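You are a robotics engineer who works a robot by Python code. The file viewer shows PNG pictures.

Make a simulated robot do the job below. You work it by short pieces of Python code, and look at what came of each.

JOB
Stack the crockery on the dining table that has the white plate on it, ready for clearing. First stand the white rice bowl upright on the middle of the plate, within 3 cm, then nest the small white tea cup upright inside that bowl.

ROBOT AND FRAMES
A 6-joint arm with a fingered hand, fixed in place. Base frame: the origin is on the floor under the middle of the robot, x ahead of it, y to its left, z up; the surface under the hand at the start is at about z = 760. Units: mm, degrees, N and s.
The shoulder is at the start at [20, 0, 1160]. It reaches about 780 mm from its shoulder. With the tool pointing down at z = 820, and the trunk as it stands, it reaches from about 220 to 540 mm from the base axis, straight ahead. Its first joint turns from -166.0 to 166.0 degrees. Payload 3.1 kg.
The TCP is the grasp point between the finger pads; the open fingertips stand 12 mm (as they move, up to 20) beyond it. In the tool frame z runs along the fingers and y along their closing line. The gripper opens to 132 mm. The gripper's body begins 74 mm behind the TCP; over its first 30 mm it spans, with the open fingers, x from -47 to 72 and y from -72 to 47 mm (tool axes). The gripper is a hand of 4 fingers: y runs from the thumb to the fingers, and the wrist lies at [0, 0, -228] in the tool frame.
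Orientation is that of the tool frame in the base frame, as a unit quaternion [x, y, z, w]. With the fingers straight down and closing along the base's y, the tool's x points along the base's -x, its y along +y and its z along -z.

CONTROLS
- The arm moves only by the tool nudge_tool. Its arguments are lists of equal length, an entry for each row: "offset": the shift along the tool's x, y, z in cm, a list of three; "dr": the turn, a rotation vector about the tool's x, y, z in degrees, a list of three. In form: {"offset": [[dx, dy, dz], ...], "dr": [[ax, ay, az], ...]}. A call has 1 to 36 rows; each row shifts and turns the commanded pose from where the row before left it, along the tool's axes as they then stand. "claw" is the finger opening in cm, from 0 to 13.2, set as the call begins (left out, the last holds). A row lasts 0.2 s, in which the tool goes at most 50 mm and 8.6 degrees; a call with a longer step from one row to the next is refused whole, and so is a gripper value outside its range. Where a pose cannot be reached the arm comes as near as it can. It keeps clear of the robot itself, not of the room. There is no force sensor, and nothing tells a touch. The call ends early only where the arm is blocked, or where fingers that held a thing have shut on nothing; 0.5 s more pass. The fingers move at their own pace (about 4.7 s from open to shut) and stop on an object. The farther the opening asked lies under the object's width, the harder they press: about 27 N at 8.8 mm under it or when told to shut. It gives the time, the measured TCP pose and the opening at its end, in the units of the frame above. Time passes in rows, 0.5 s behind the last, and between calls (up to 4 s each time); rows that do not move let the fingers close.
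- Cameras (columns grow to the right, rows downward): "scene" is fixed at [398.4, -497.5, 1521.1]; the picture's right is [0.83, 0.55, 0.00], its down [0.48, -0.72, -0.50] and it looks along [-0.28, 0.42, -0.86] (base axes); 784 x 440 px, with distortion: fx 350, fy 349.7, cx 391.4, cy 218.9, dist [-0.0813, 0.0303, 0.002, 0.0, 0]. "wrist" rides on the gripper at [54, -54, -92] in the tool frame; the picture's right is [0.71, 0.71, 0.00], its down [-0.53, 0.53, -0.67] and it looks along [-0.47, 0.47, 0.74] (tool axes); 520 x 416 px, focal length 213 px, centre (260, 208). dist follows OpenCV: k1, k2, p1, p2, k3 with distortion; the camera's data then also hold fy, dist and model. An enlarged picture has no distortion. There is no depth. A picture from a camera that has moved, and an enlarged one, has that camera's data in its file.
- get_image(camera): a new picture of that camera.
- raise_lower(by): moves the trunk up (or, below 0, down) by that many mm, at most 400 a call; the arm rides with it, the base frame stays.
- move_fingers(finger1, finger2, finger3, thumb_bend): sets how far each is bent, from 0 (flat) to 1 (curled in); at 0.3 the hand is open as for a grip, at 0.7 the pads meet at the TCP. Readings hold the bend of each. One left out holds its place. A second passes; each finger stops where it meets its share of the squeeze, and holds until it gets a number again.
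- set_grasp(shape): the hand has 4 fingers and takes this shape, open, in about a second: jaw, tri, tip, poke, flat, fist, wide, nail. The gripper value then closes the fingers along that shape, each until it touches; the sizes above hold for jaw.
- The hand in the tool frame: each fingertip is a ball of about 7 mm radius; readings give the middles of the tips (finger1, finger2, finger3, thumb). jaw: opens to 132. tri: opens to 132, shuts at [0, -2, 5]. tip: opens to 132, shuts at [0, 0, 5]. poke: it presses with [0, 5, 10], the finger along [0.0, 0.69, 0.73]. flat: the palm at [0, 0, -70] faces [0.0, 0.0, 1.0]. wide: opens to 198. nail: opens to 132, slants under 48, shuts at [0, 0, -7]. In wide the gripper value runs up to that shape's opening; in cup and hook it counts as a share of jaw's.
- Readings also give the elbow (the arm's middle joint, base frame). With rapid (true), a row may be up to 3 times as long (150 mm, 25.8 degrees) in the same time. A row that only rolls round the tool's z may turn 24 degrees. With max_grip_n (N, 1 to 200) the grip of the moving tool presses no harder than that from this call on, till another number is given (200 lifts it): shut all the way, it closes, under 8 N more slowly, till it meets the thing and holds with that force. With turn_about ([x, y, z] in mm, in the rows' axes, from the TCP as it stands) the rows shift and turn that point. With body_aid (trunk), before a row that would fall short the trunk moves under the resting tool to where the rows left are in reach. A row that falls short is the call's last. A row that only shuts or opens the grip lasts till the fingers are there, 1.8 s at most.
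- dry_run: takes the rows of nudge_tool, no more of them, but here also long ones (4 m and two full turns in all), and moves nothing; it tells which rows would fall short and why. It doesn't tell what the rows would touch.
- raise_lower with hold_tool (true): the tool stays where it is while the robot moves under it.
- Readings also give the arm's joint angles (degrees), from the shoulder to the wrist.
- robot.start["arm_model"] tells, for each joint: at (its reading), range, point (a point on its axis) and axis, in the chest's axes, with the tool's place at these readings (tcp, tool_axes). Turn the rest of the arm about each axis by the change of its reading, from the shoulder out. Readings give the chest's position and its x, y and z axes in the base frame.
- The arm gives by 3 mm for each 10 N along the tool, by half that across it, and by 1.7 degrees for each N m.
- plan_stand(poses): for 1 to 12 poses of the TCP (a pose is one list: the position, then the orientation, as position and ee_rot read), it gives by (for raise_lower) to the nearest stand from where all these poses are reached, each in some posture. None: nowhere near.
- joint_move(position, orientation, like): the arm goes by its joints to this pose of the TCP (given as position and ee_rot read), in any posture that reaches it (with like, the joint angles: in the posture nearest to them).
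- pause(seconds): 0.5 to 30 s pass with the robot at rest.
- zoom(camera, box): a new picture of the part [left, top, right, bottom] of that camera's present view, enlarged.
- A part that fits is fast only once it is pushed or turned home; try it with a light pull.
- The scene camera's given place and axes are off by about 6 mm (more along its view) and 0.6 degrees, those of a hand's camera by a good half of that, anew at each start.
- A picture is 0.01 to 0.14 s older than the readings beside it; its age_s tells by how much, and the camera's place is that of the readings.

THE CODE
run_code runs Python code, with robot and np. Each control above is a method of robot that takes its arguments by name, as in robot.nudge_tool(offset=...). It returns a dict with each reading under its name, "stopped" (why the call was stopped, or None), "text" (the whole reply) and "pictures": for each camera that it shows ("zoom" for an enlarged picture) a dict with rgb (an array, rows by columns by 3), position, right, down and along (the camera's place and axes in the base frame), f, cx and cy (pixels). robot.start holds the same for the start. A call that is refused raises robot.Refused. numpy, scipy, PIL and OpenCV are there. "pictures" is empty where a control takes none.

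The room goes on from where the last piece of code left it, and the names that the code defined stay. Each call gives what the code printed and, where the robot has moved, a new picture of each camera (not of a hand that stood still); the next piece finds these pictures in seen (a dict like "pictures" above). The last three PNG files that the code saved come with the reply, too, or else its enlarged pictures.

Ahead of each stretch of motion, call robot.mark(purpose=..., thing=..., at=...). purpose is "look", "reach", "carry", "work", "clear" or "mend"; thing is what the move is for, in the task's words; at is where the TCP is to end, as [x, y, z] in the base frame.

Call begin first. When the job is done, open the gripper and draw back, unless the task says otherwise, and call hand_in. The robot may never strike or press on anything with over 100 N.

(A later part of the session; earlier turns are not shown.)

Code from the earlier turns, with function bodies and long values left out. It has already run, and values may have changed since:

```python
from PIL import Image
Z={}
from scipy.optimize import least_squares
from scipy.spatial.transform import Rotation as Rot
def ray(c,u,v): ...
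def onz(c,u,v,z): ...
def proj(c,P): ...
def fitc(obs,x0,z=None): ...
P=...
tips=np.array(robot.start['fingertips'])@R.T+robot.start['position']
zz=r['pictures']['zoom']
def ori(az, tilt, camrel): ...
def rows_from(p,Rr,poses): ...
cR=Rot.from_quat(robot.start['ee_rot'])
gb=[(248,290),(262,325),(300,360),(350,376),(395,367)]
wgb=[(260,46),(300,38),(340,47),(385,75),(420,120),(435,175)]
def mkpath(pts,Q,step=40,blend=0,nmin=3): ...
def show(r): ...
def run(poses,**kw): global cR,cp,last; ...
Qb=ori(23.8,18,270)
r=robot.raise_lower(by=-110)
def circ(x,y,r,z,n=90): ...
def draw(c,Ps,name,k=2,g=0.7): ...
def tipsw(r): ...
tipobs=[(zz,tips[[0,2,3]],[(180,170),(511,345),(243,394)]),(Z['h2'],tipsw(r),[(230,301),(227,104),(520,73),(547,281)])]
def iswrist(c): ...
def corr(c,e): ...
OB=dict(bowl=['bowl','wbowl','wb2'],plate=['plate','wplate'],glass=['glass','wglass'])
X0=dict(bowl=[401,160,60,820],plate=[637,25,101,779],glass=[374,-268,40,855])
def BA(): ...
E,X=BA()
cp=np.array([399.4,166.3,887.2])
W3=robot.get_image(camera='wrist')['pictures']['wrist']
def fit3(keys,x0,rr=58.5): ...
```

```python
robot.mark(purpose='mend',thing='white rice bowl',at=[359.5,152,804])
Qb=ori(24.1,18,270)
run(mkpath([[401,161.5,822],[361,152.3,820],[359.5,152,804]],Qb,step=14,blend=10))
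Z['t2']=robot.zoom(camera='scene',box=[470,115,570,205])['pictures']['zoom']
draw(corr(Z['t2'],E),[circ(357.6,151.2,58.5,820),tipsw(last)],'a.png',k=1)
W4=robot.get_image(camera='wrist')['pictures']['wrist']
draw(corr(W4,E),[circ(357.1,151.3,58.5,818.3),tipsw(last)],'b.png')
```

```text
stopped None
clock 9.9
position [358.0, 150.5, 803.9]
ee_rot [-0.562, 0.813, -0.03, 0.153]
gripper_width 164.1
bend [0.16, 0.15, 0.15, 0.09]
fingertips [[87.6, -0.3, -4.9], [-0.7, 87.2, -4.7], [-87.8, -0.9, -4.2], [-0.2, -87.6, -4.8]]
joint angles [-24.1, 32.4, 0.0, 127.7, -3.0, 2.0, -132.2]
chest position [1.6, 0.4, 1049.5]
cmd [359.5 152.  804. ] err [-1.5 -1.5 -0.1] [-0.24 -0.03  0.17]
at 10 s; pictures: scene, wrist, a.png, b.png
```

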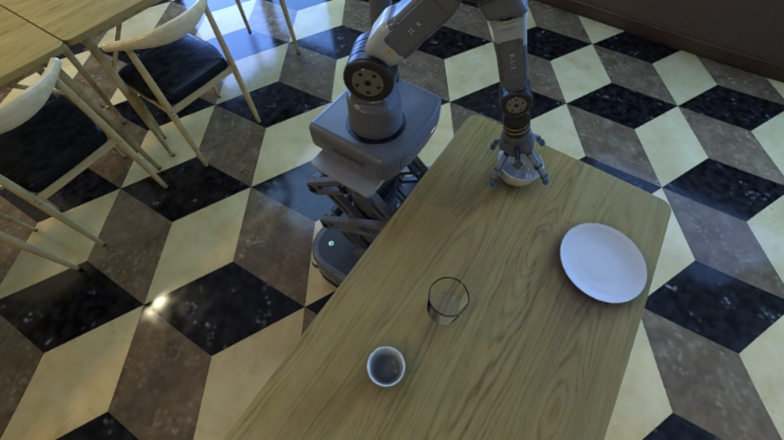

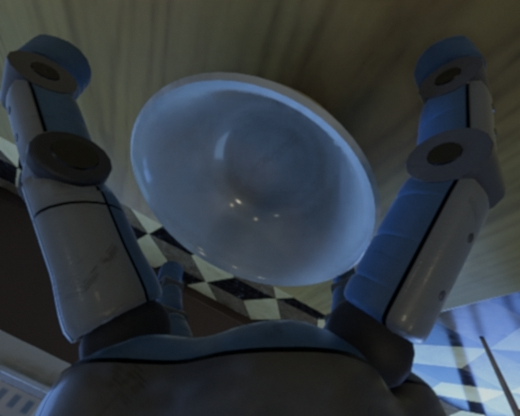

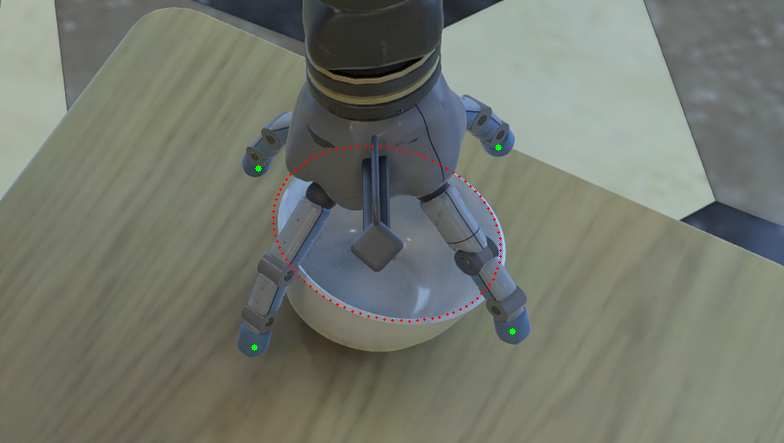

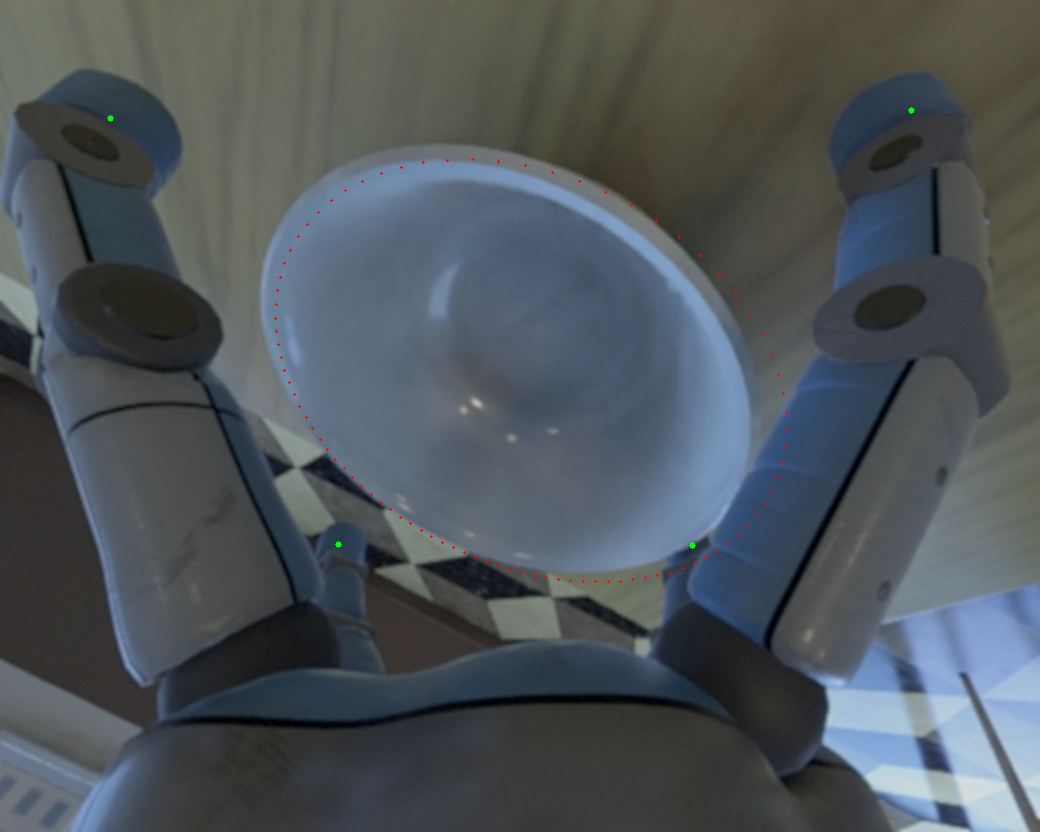

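```python
robot.mark(purpose='reach',thing='white rice bowl',at=cp.tolist())
run([(cp,cR)],claw=9.0,max_grip_n=15)
Z['t3']=robot.zoom(camera='scene',box=[470,115,570,205])['pictures']['zoom']
draw(corr(Z['t3'],E),[tipsw(last)],'a.png',k=1)
Z['W5']=robot.get_image(camera='wrist')['pictures']['wrist']
draw(corr(Z['W5'],E),[tipsw(last)],'b.png')
```

```text
stopped None
clock 11.6
position [358.2, 150.7, 803.8]
ee_rot [-0.562, 0.813, -0.03, 0.153]
gripper_width 109.1
bend [0.39, 0.41, 0.39, 0.34]
fingertips [[57.6, -0.7, 5.5], [0.3, 54.3, 6.9], [-56.3, 0.3, 5.9], [-1.0, -67.2, 6.4]]
joint angles [-24.1, 32.5, 0.0, 127.6, -3.3, 2.0, -131.9]
chest position [1.7, 0.5, 1049.5]
cmd [359.5 152.  804. ] err [-1.3 -1.3 -0.2] [-0.24 -0.03  0.17]
at 12 s; pictures: scene, wrist, a.png, b.png
```

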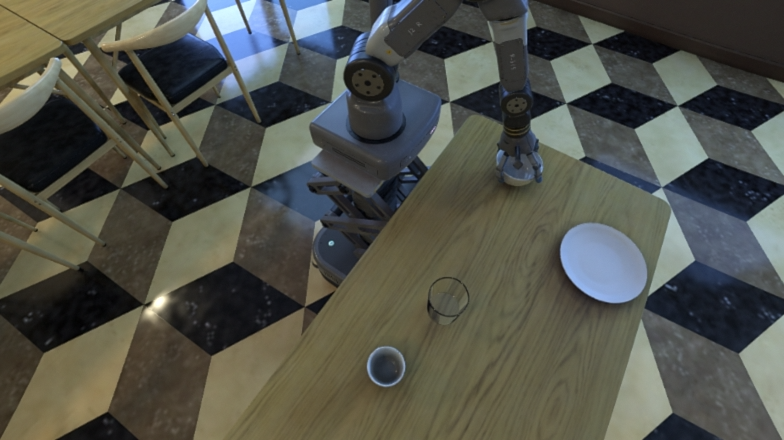

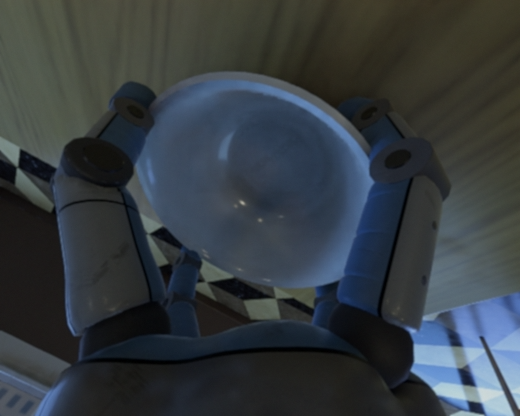

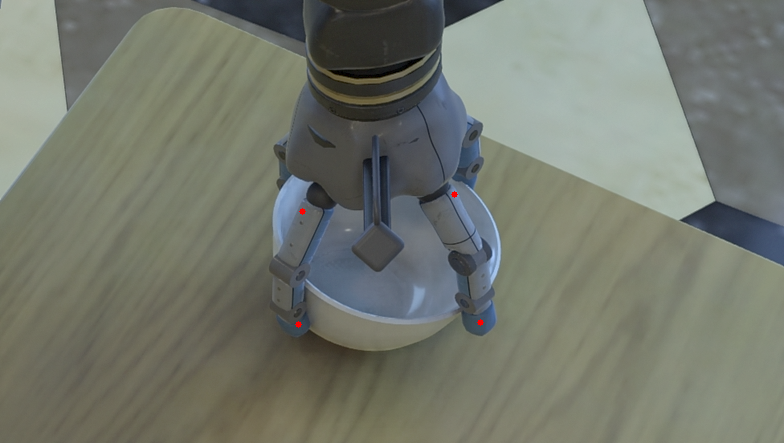

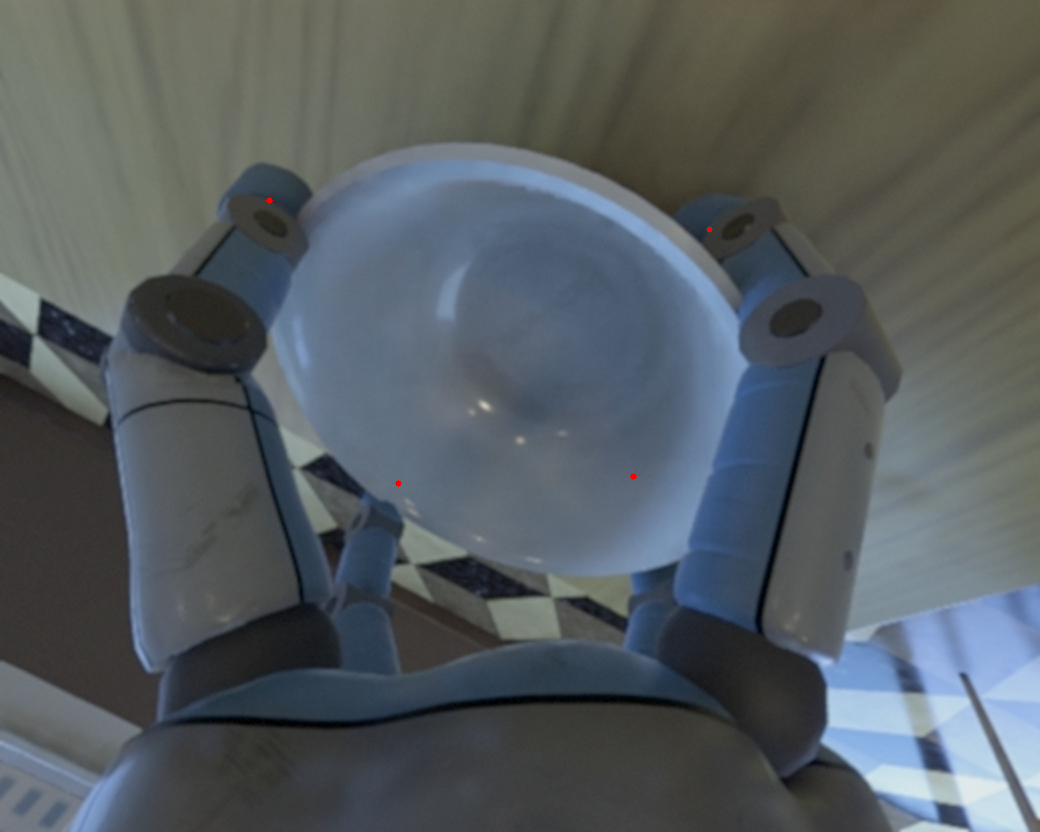

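```python
robot.mark(purpose='carry',thing='white rice bowl',at=[632,27,812])
run(mkpath([[361,152,835],[400,140,858]],ori(20.2,18,270),step=20,blend=25))
Z['W6']=robot.get_image(camera='wrist')['pictures']['wrist']
draw(corr(Z['W6'],E),[tipsw(last)],'b.png')
Z['t4']=robot.zoom(camera='scene',box=[480,120,670,315])['pictures']['zoom']
draw(corr(Z['t4'],E),[circ(*X['plate'])],'a.png',k=2)
```

```text
stopped None
clock 13.3
position [402.0, 139.0, 858.7]
ee_rot [-0.531, 0.833, -0.033, 0.153]
gripper_width 108.8
bend [0.38, 0.42, 0.4, 0.34]
fingertips [[59.6, -0.5, 6.6], [-0.5, 53.0, 6.9], [-56.3, 0.3, 5.9], [-1.0, -67.2, 6.4]]
joint angles [-20.0, 26.9, 0.0, 118.9, 0.0, 16.2, -135.1]
chest position [1.9, 0.5, 1049.5]
cmd [400. 140. 858.] err [ 2.  -1.   0.7] [ 0.09  0.03 -0.15]
at 13 s; pictures: scene, wrist, b.png, a.png
```

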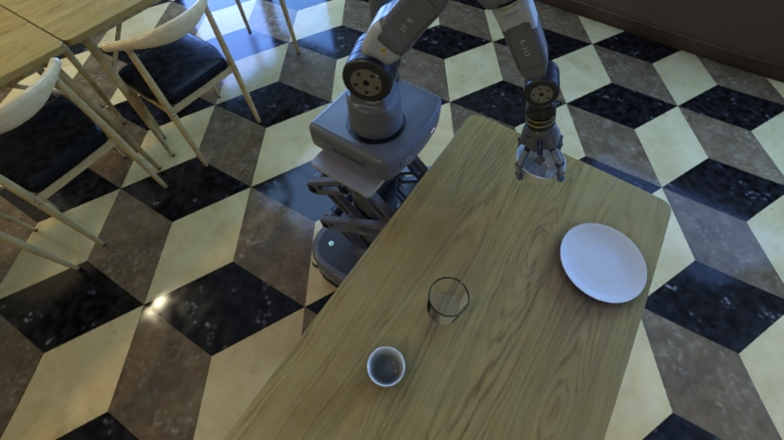

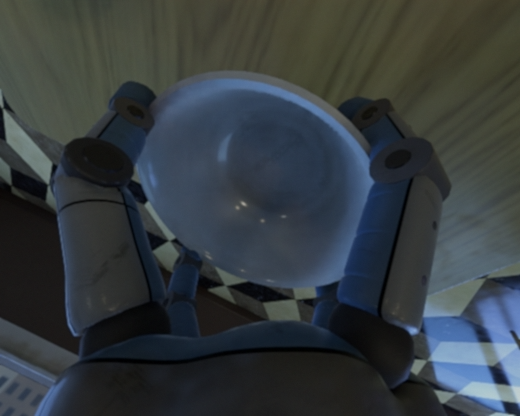

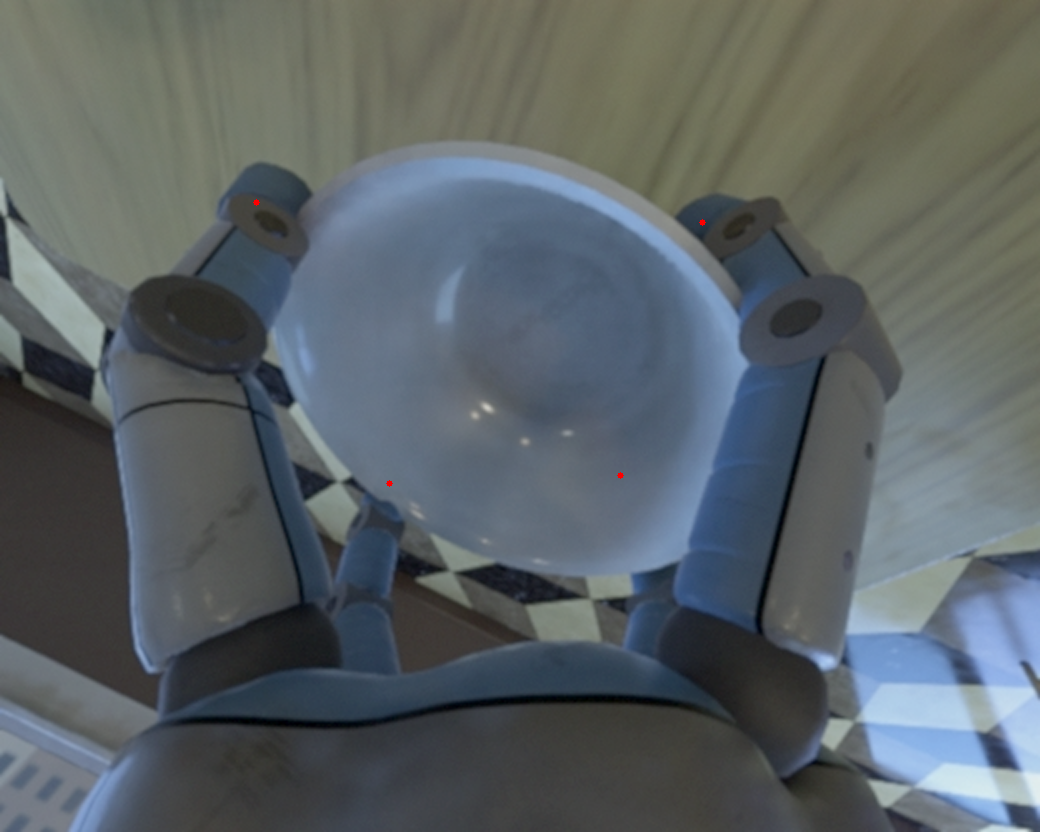

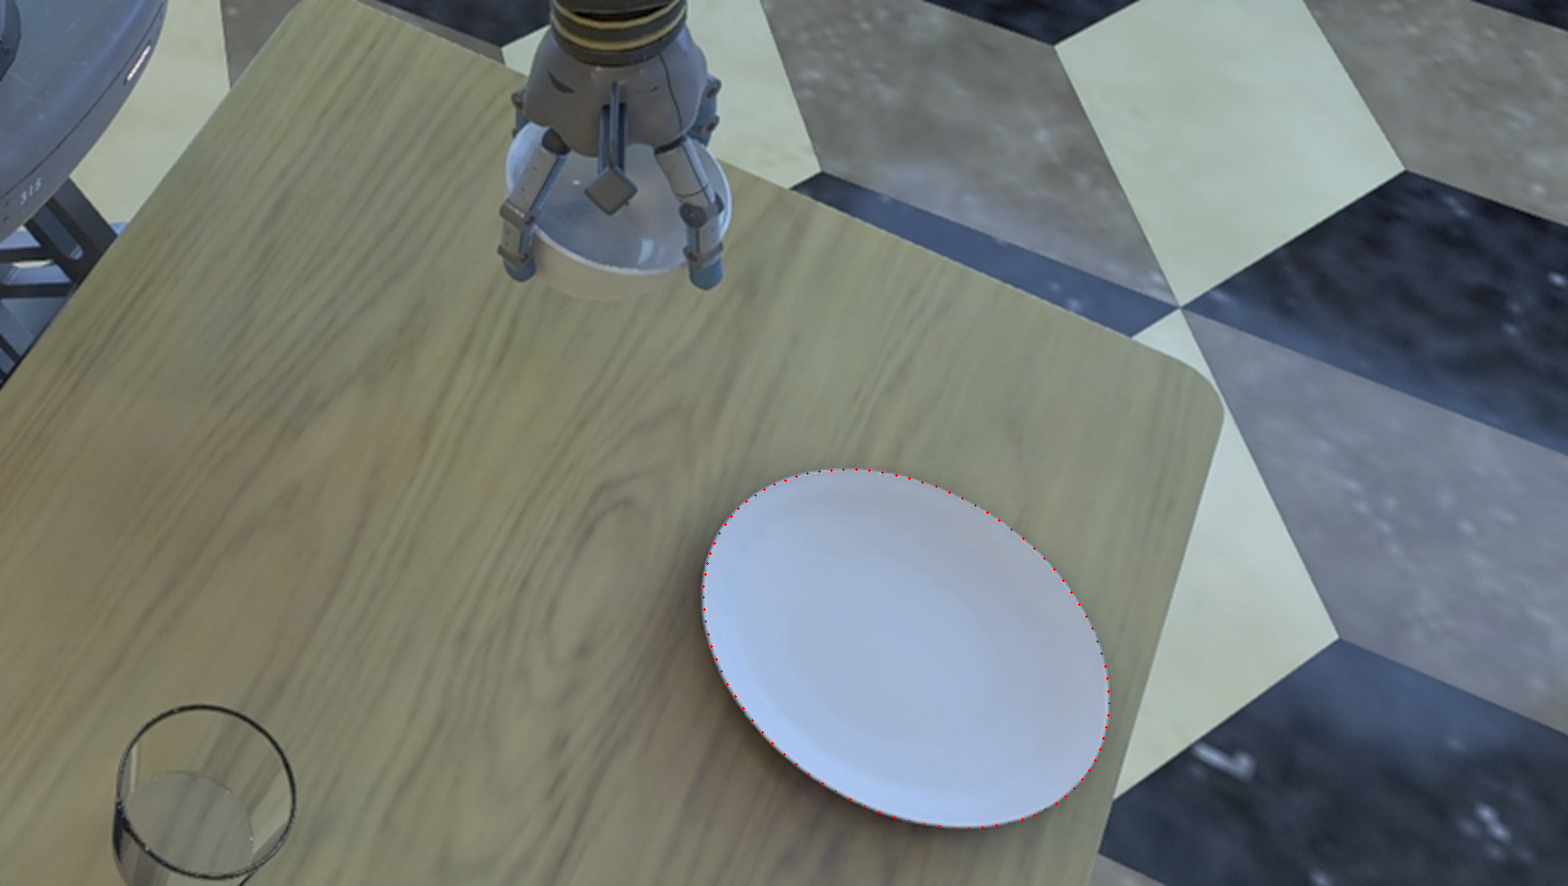

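```python
Qp=ori(2.5,18,270)
run(mkpath([[628,28,855],[630.5,27.5,827]],Qp,step=34,blend=30))
Z['W7']=robot.get_image(camera='wrist')['pictures']['wrist']
draw(corr(Z['W7'],E),[circ(*X['plate'])],'b.png')
Z['t5']=robot.zoom(camera='scene',box=[545,195,675,315])['pictures']['zoom']
draw(corr(Z['t5'],E),[circ(*X['plate']),tipsw(last)],'a.png',k=2)
```

```text
stopped None
clock 16.7
position [630.8, 28.8, 827.0]
ee_rot [-0.399, 0.903, -0.059, 0.148]
gripper_width 108.5
bend [0.39, 0.42, 0.4, 0.34]
fingertips [[59.6, -0.5, 6.6], [-0.1, 52.4, 6.0], [-56.3, 0.3, 5.9], [-1.0, -67.2, 6.4]]
joint angles [-2.6, 71.8, 0.0, 38.0, -0.1, 51.8, -135.1]
chest position [1.4, -0.4, 1050.4]
cmd [630.5  27.5 827. ] err [0.3 1.3 0. ] [-0.17 -0.34  0.15]
at 17 s; pictures: scene, wrist, b.png, a.png
```

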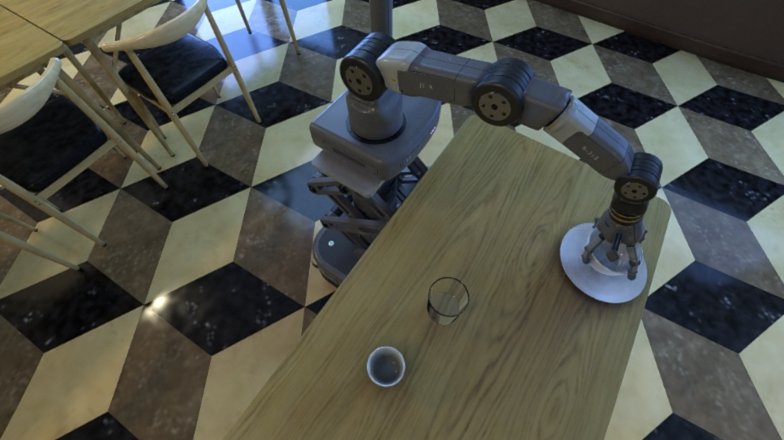

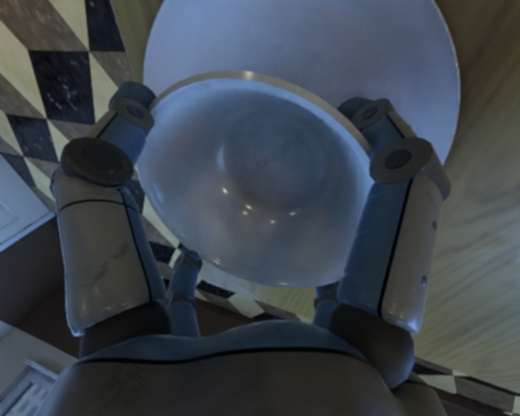

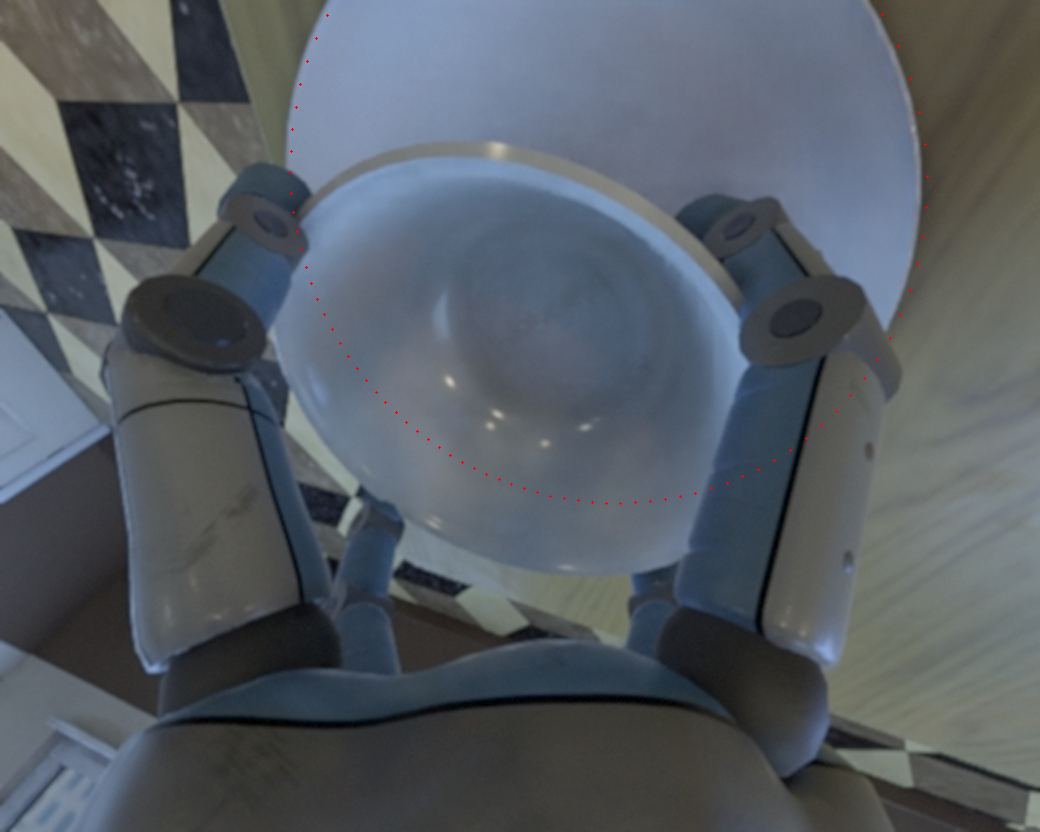

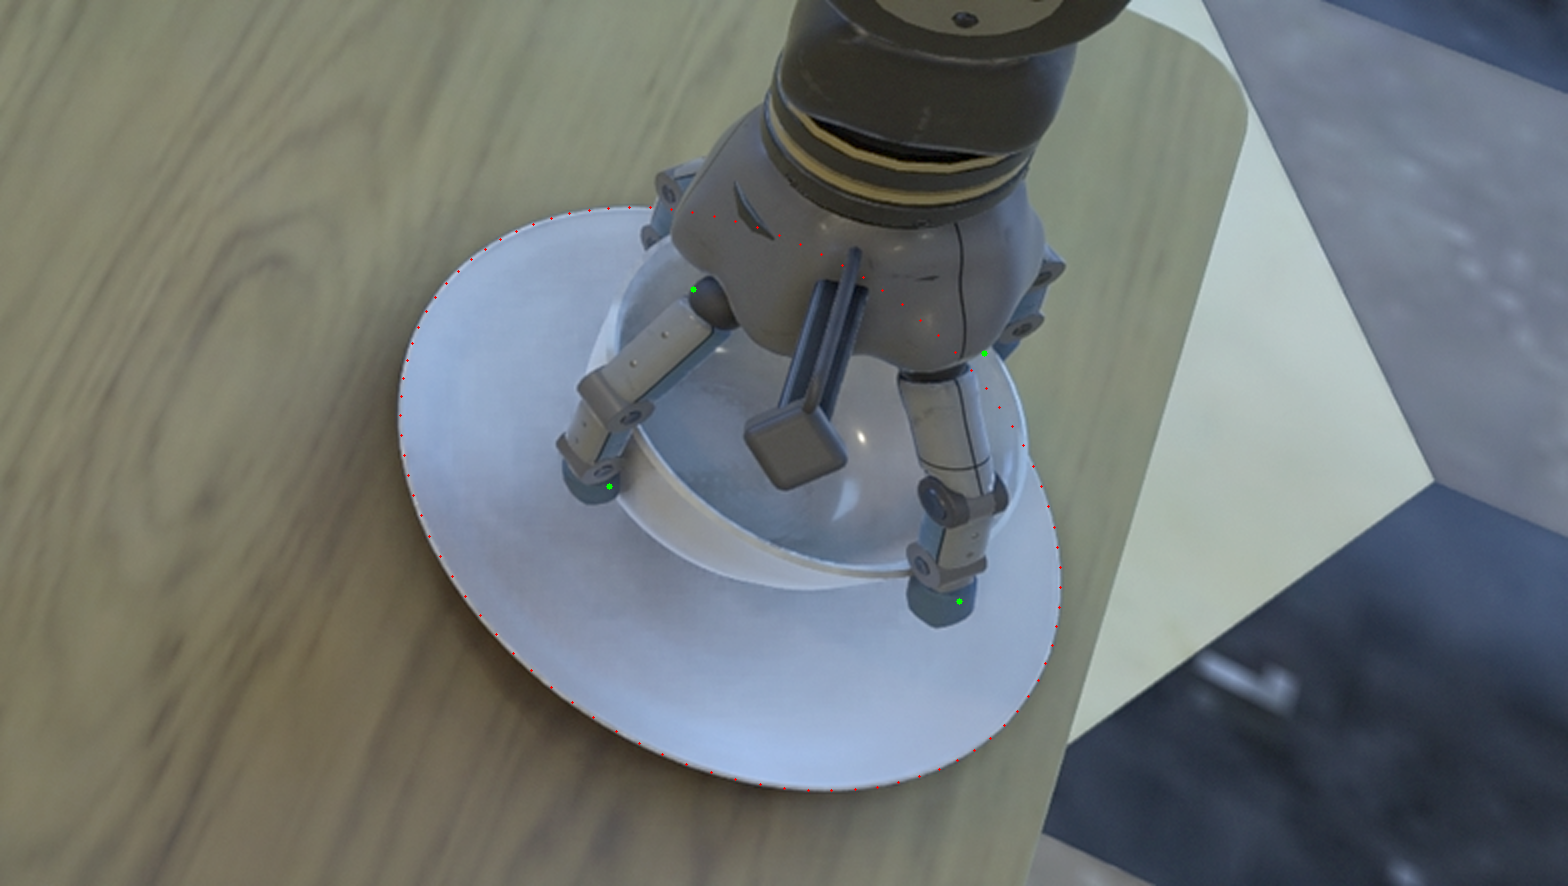

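```python
robot.mark(purpose='carry',thing='white rice bowl',at=[631.5,27,808])
run(mkpath([[631.5,27,808]],Qp,step=6))
Z['W8']=robot.get_image(camera='wrist')['pictures']['wrist']
draw(corr(Z['W8'],E),[circ(*X['plate'])],'b.png')
Z['t6']=robot.zoom(camera='scene',box=[545,195,675,315])['pictures']['zoom']
draw(corr(Z['t6'],E),[circ(*X['plate']),tipsw(last)],'a.png',k=2)
```

```text
stopped None
clock 18.4
position [631.1, 28.2, 810.4]
ee_rot [-0.399, 0.903, -0.059, 0.148]
gripper_width 108.2
bend [0.39, 0.42, 0.39, 0.34]
fingertips [[58.0, -0.5, 6.0], [-0.1, 52.4, 6.0], [-56.3, 0.3, 5.9], [-1.0, -67.2, 6.4]]
joint angles [-2.6, 74.3, 0.0, 36.7, -0.2, 50.6, -135.0]
chest position [1.1, -0.3, 1050.5]
cmd [631.5  27.  808. ] err [-0.4  1.2  2.4] [-0.17 -0.34  0.15]
at 18 s; pictures: scene, wrist, b.png, a.png
```

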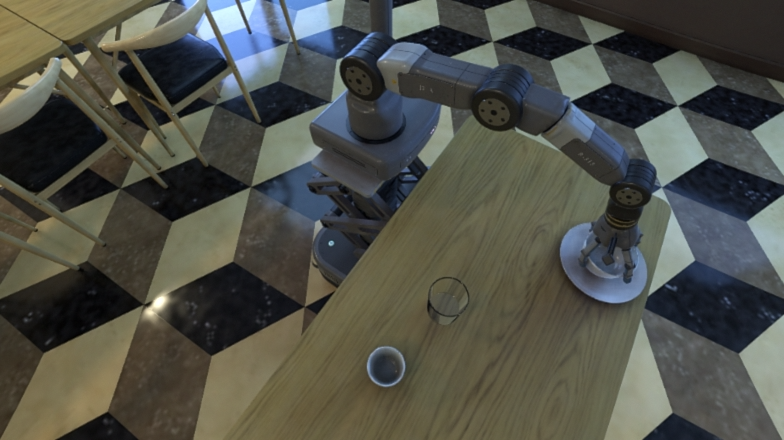

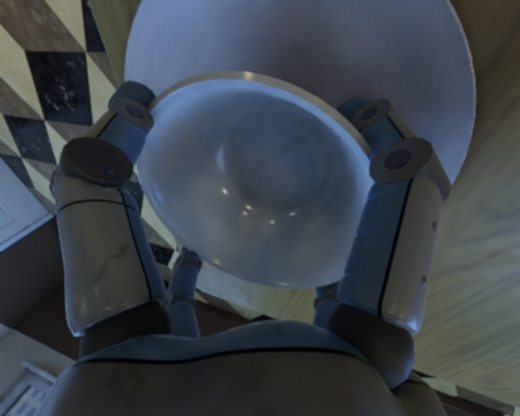

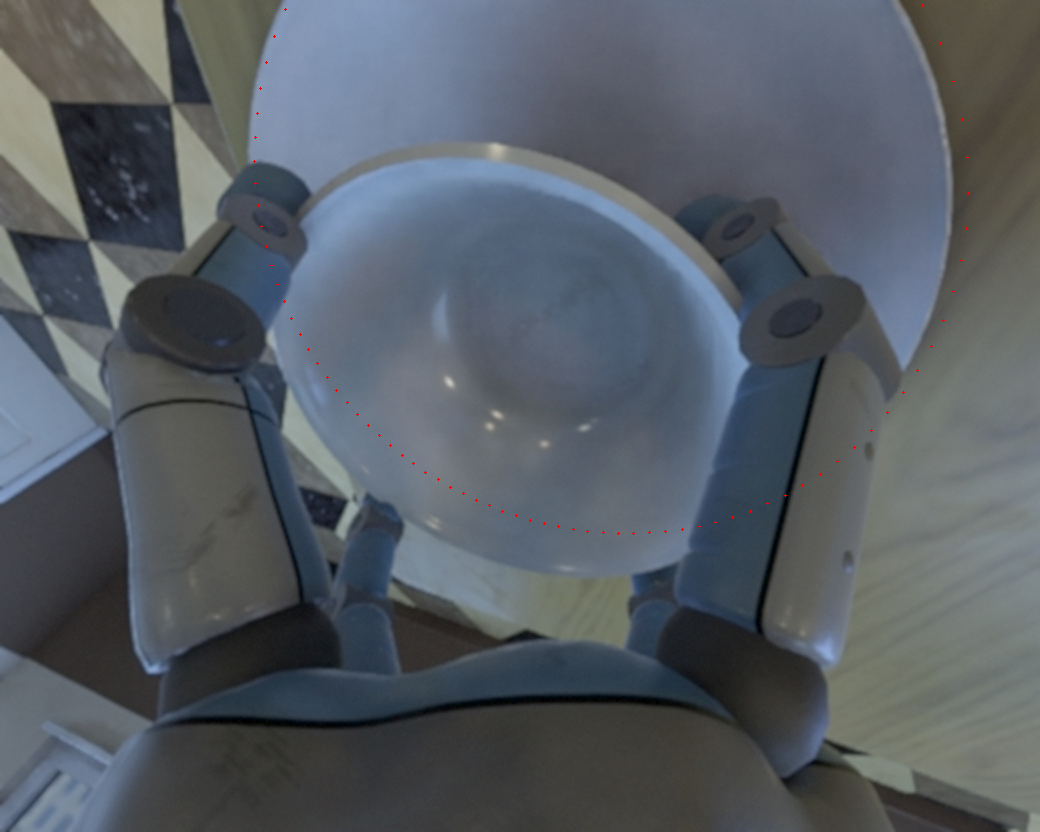

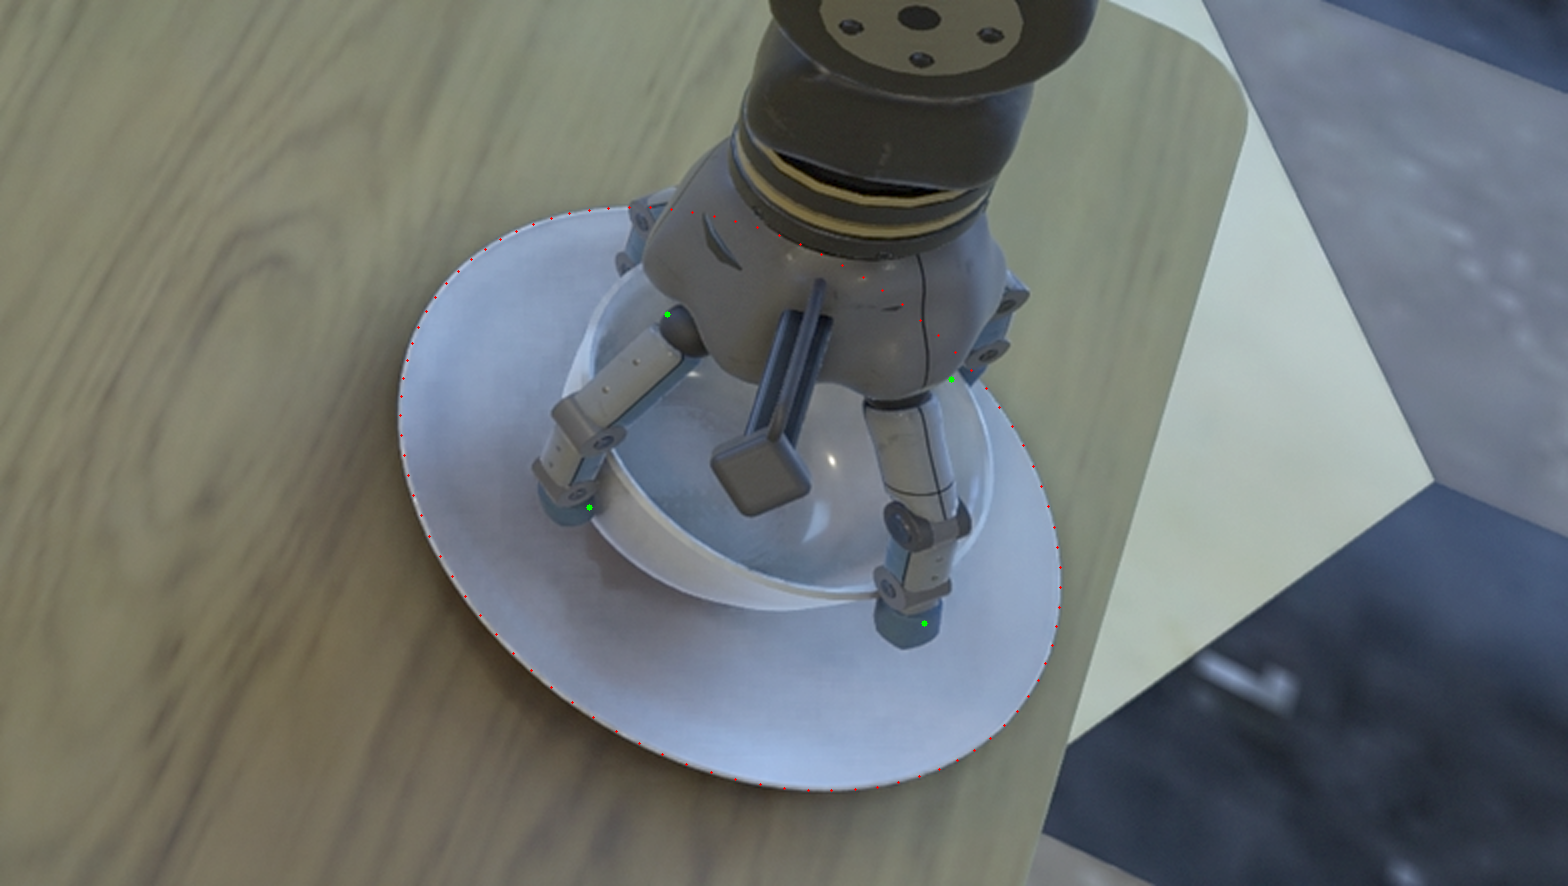

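```python
robot.mark(purpose='clear',thing='white rice bowl',at=[615,26,885])
run([(cp,cR)],claw=16.0)
Z['t7']=robot.zoom(camera='scene',box=[545,195,675,315])['pictures']['zoom']
draw(corr(Z['t7'],E),[circ(*X['plate']),tipsw(last)],'a.png',k=2)
```

```text
stopped None
clock 19.8
position [631.2, 28.0, 809.4]
ee_rot [-0.399, 0.903, -0.059, 0.148]
gripper_width 160.7
bend [0.17, 0.17, 0.16, 0.09]
fingertips [[87.5, 0.0, -4.0], [-0.3, 86.4, -3.4], [-87.0, 0.3, -4.2], [0.4, -87.1, -3.5]]
joint angles [-2.5, 74.5, 0.0, 36.4, -0.1, 50.6, -135.1]
chest position [1.2, -0.4, 1050.4]
cmd [631.5  27.  808. ] err [-0.3  1.   1.4] [-0.17 -0.34  0.15]
at 20 s; pictures: scene, wrist, a.png
```

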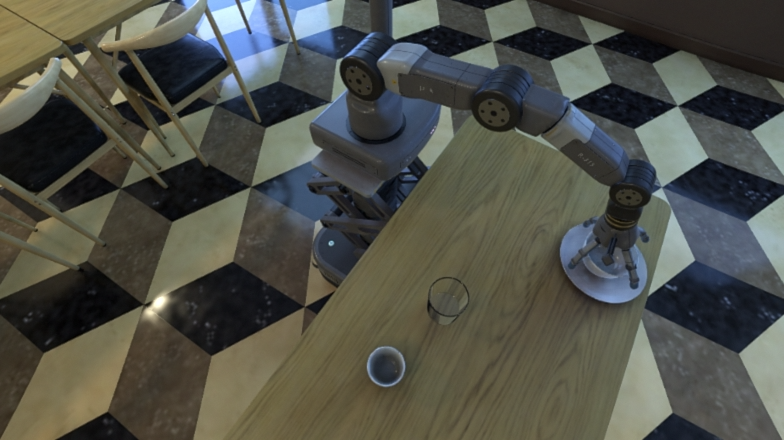

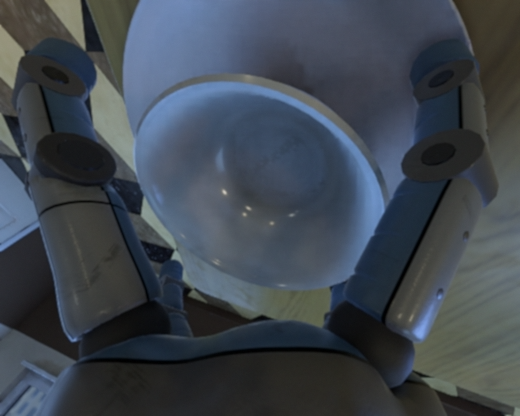

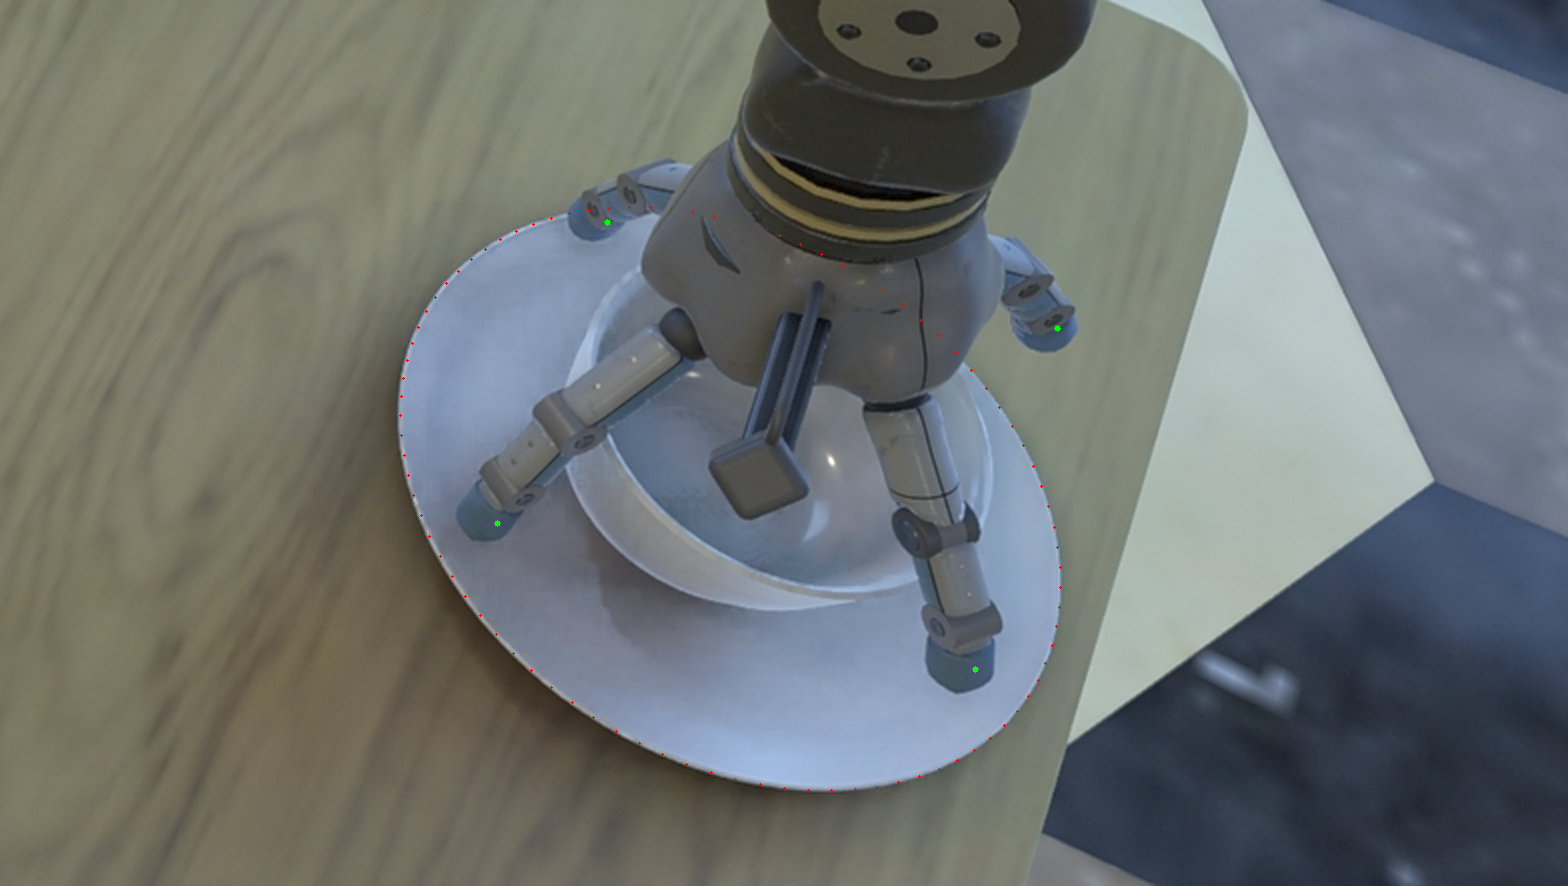

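```python
Z['W9']=seen['wrist']
run(mkpath([[626,27,850],[605,15,885]],Qp,step=28,blend=25))
Z['wb3']=robot.zoom(camera='wrist',box=[130,0,450,256])['pictures']['zoom']
robot.mark(purpose='reach',thing='small white tea cup',at=[327,-414,880])
Qc=ori(-53.5,18,225)
run(mkpath([[540,-130,918],[410,-345,918],[327,-414,880]],Qc,step=46,blend=80),claw=13.2)
last=robot.set_grasp(shape='tip');show(last)
Image.fromarray(Z['wb3']['rgb']).save('a.png')
```

```text
stopped None
clock 21.0
position [603.6, 14.4, 886.8]
ee_rot [-0.398, 0.903, -0.06, 0.15]
gripper_width 160.8
bend [0.17, 0.17, 0.16, 0.09]
fingertips [[87.5, 0.0, -4.0], [-0.3, 86.4, -3.4], [-87.0, 0.3, -4.2], [0.4, -87.1, -3.5]]
joint angles [-1.3, 56.5, 0.0, 55.7, 0.5, 49.2, -136.6]
chest position [0.9, -0.5, 1050.4]
cmd [605.  15. 885.] err [-1.4 -0.6  1.8] [-0.16 -0.6   0.04]
stopped None
clock 25.0
position [328.0, -412.9, 878.6]
ee_rot [0.444, 0.882, -0.069, 0.141]
gripper_width 130.7
bend [0.3, 0.3, 0.3, 0.31]
fingertips [[72.7, -0.2, 5.0], [0.5, 73.2, 5.0], [-72.5, 0.6, 5.2], [1.1, -72.2, 5.3]]
joint angles [53.4, 41.9, 0.0, 85.4, 0.4, 34.6, -90.3]
chest position [0.6, -0.6, 1050.2]
cmd [ 327. -414.  880.] err [ 1.   1.1 -1.4] [ 0.07 -0.2   0.09]
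stopped None
clock 25.9
position [328.0, -412.9, 878.7]
ee_rot [0.444, 0.882, -0.069, 0.141]
gripper_width 131.2
bend [0.08, 0.3, 0.08, 0.25]
fingertips [[93.4, 0.3, -7.3], [0.5, 73.2, 5.0], [-93.9, 1.2, -6.5], [1.1, -72.2, 5.3]]
joint angles [53.4, 41.9, 0.0, 85.4, 0.4, 34.6, -90.3]
chest position [0.6, -0.6, 1050.2]
cmd [ 327. -414.  880.] err [ 1.   1.1 -1.3] [ 0.07 -0.2   0.09]
at 26 s; pictures: scene, wrist, a.png
```

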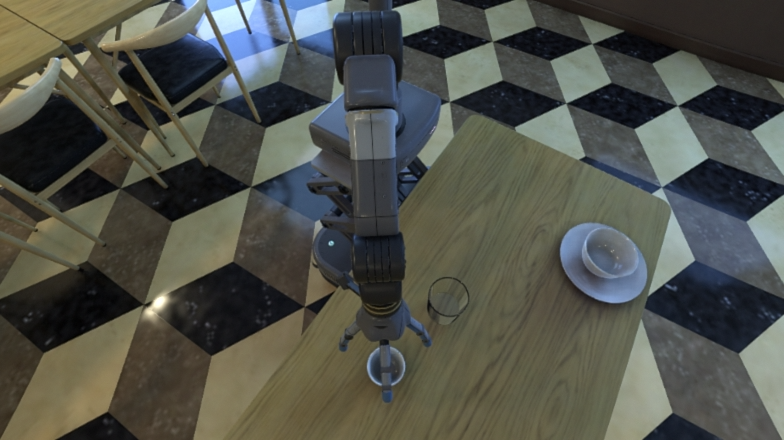

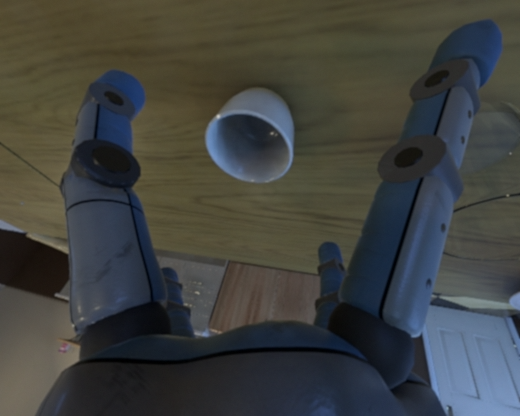

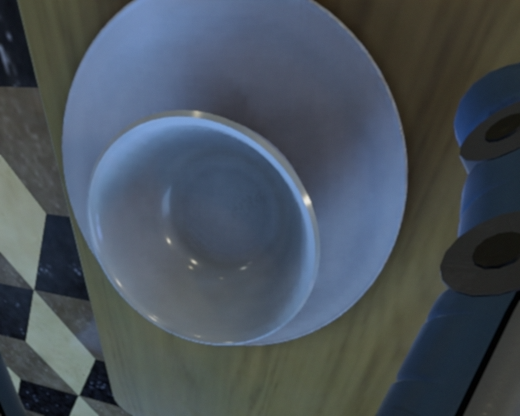

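```python
Z['wcup']=robot.zoom(camera='wrist',box=[185,78,315,192])['pictures']['zoom']
Z['sb']=robot.zoom(camera='scene',box=[550,215,660,310])['pictures']['zoom']
draw(corr(Z['wcup'],E),[circ(341.8,-433.7,35,820)],'a.png')
draw(corr(Z['sb'],E),[circ(*X['plate'])],'b.png')
draw(corr(Z['wb3'],E),[circ(*X['plate'])],'c.png')
```

```text
at 26 s; pictures: a.png, b.png, c.png
```

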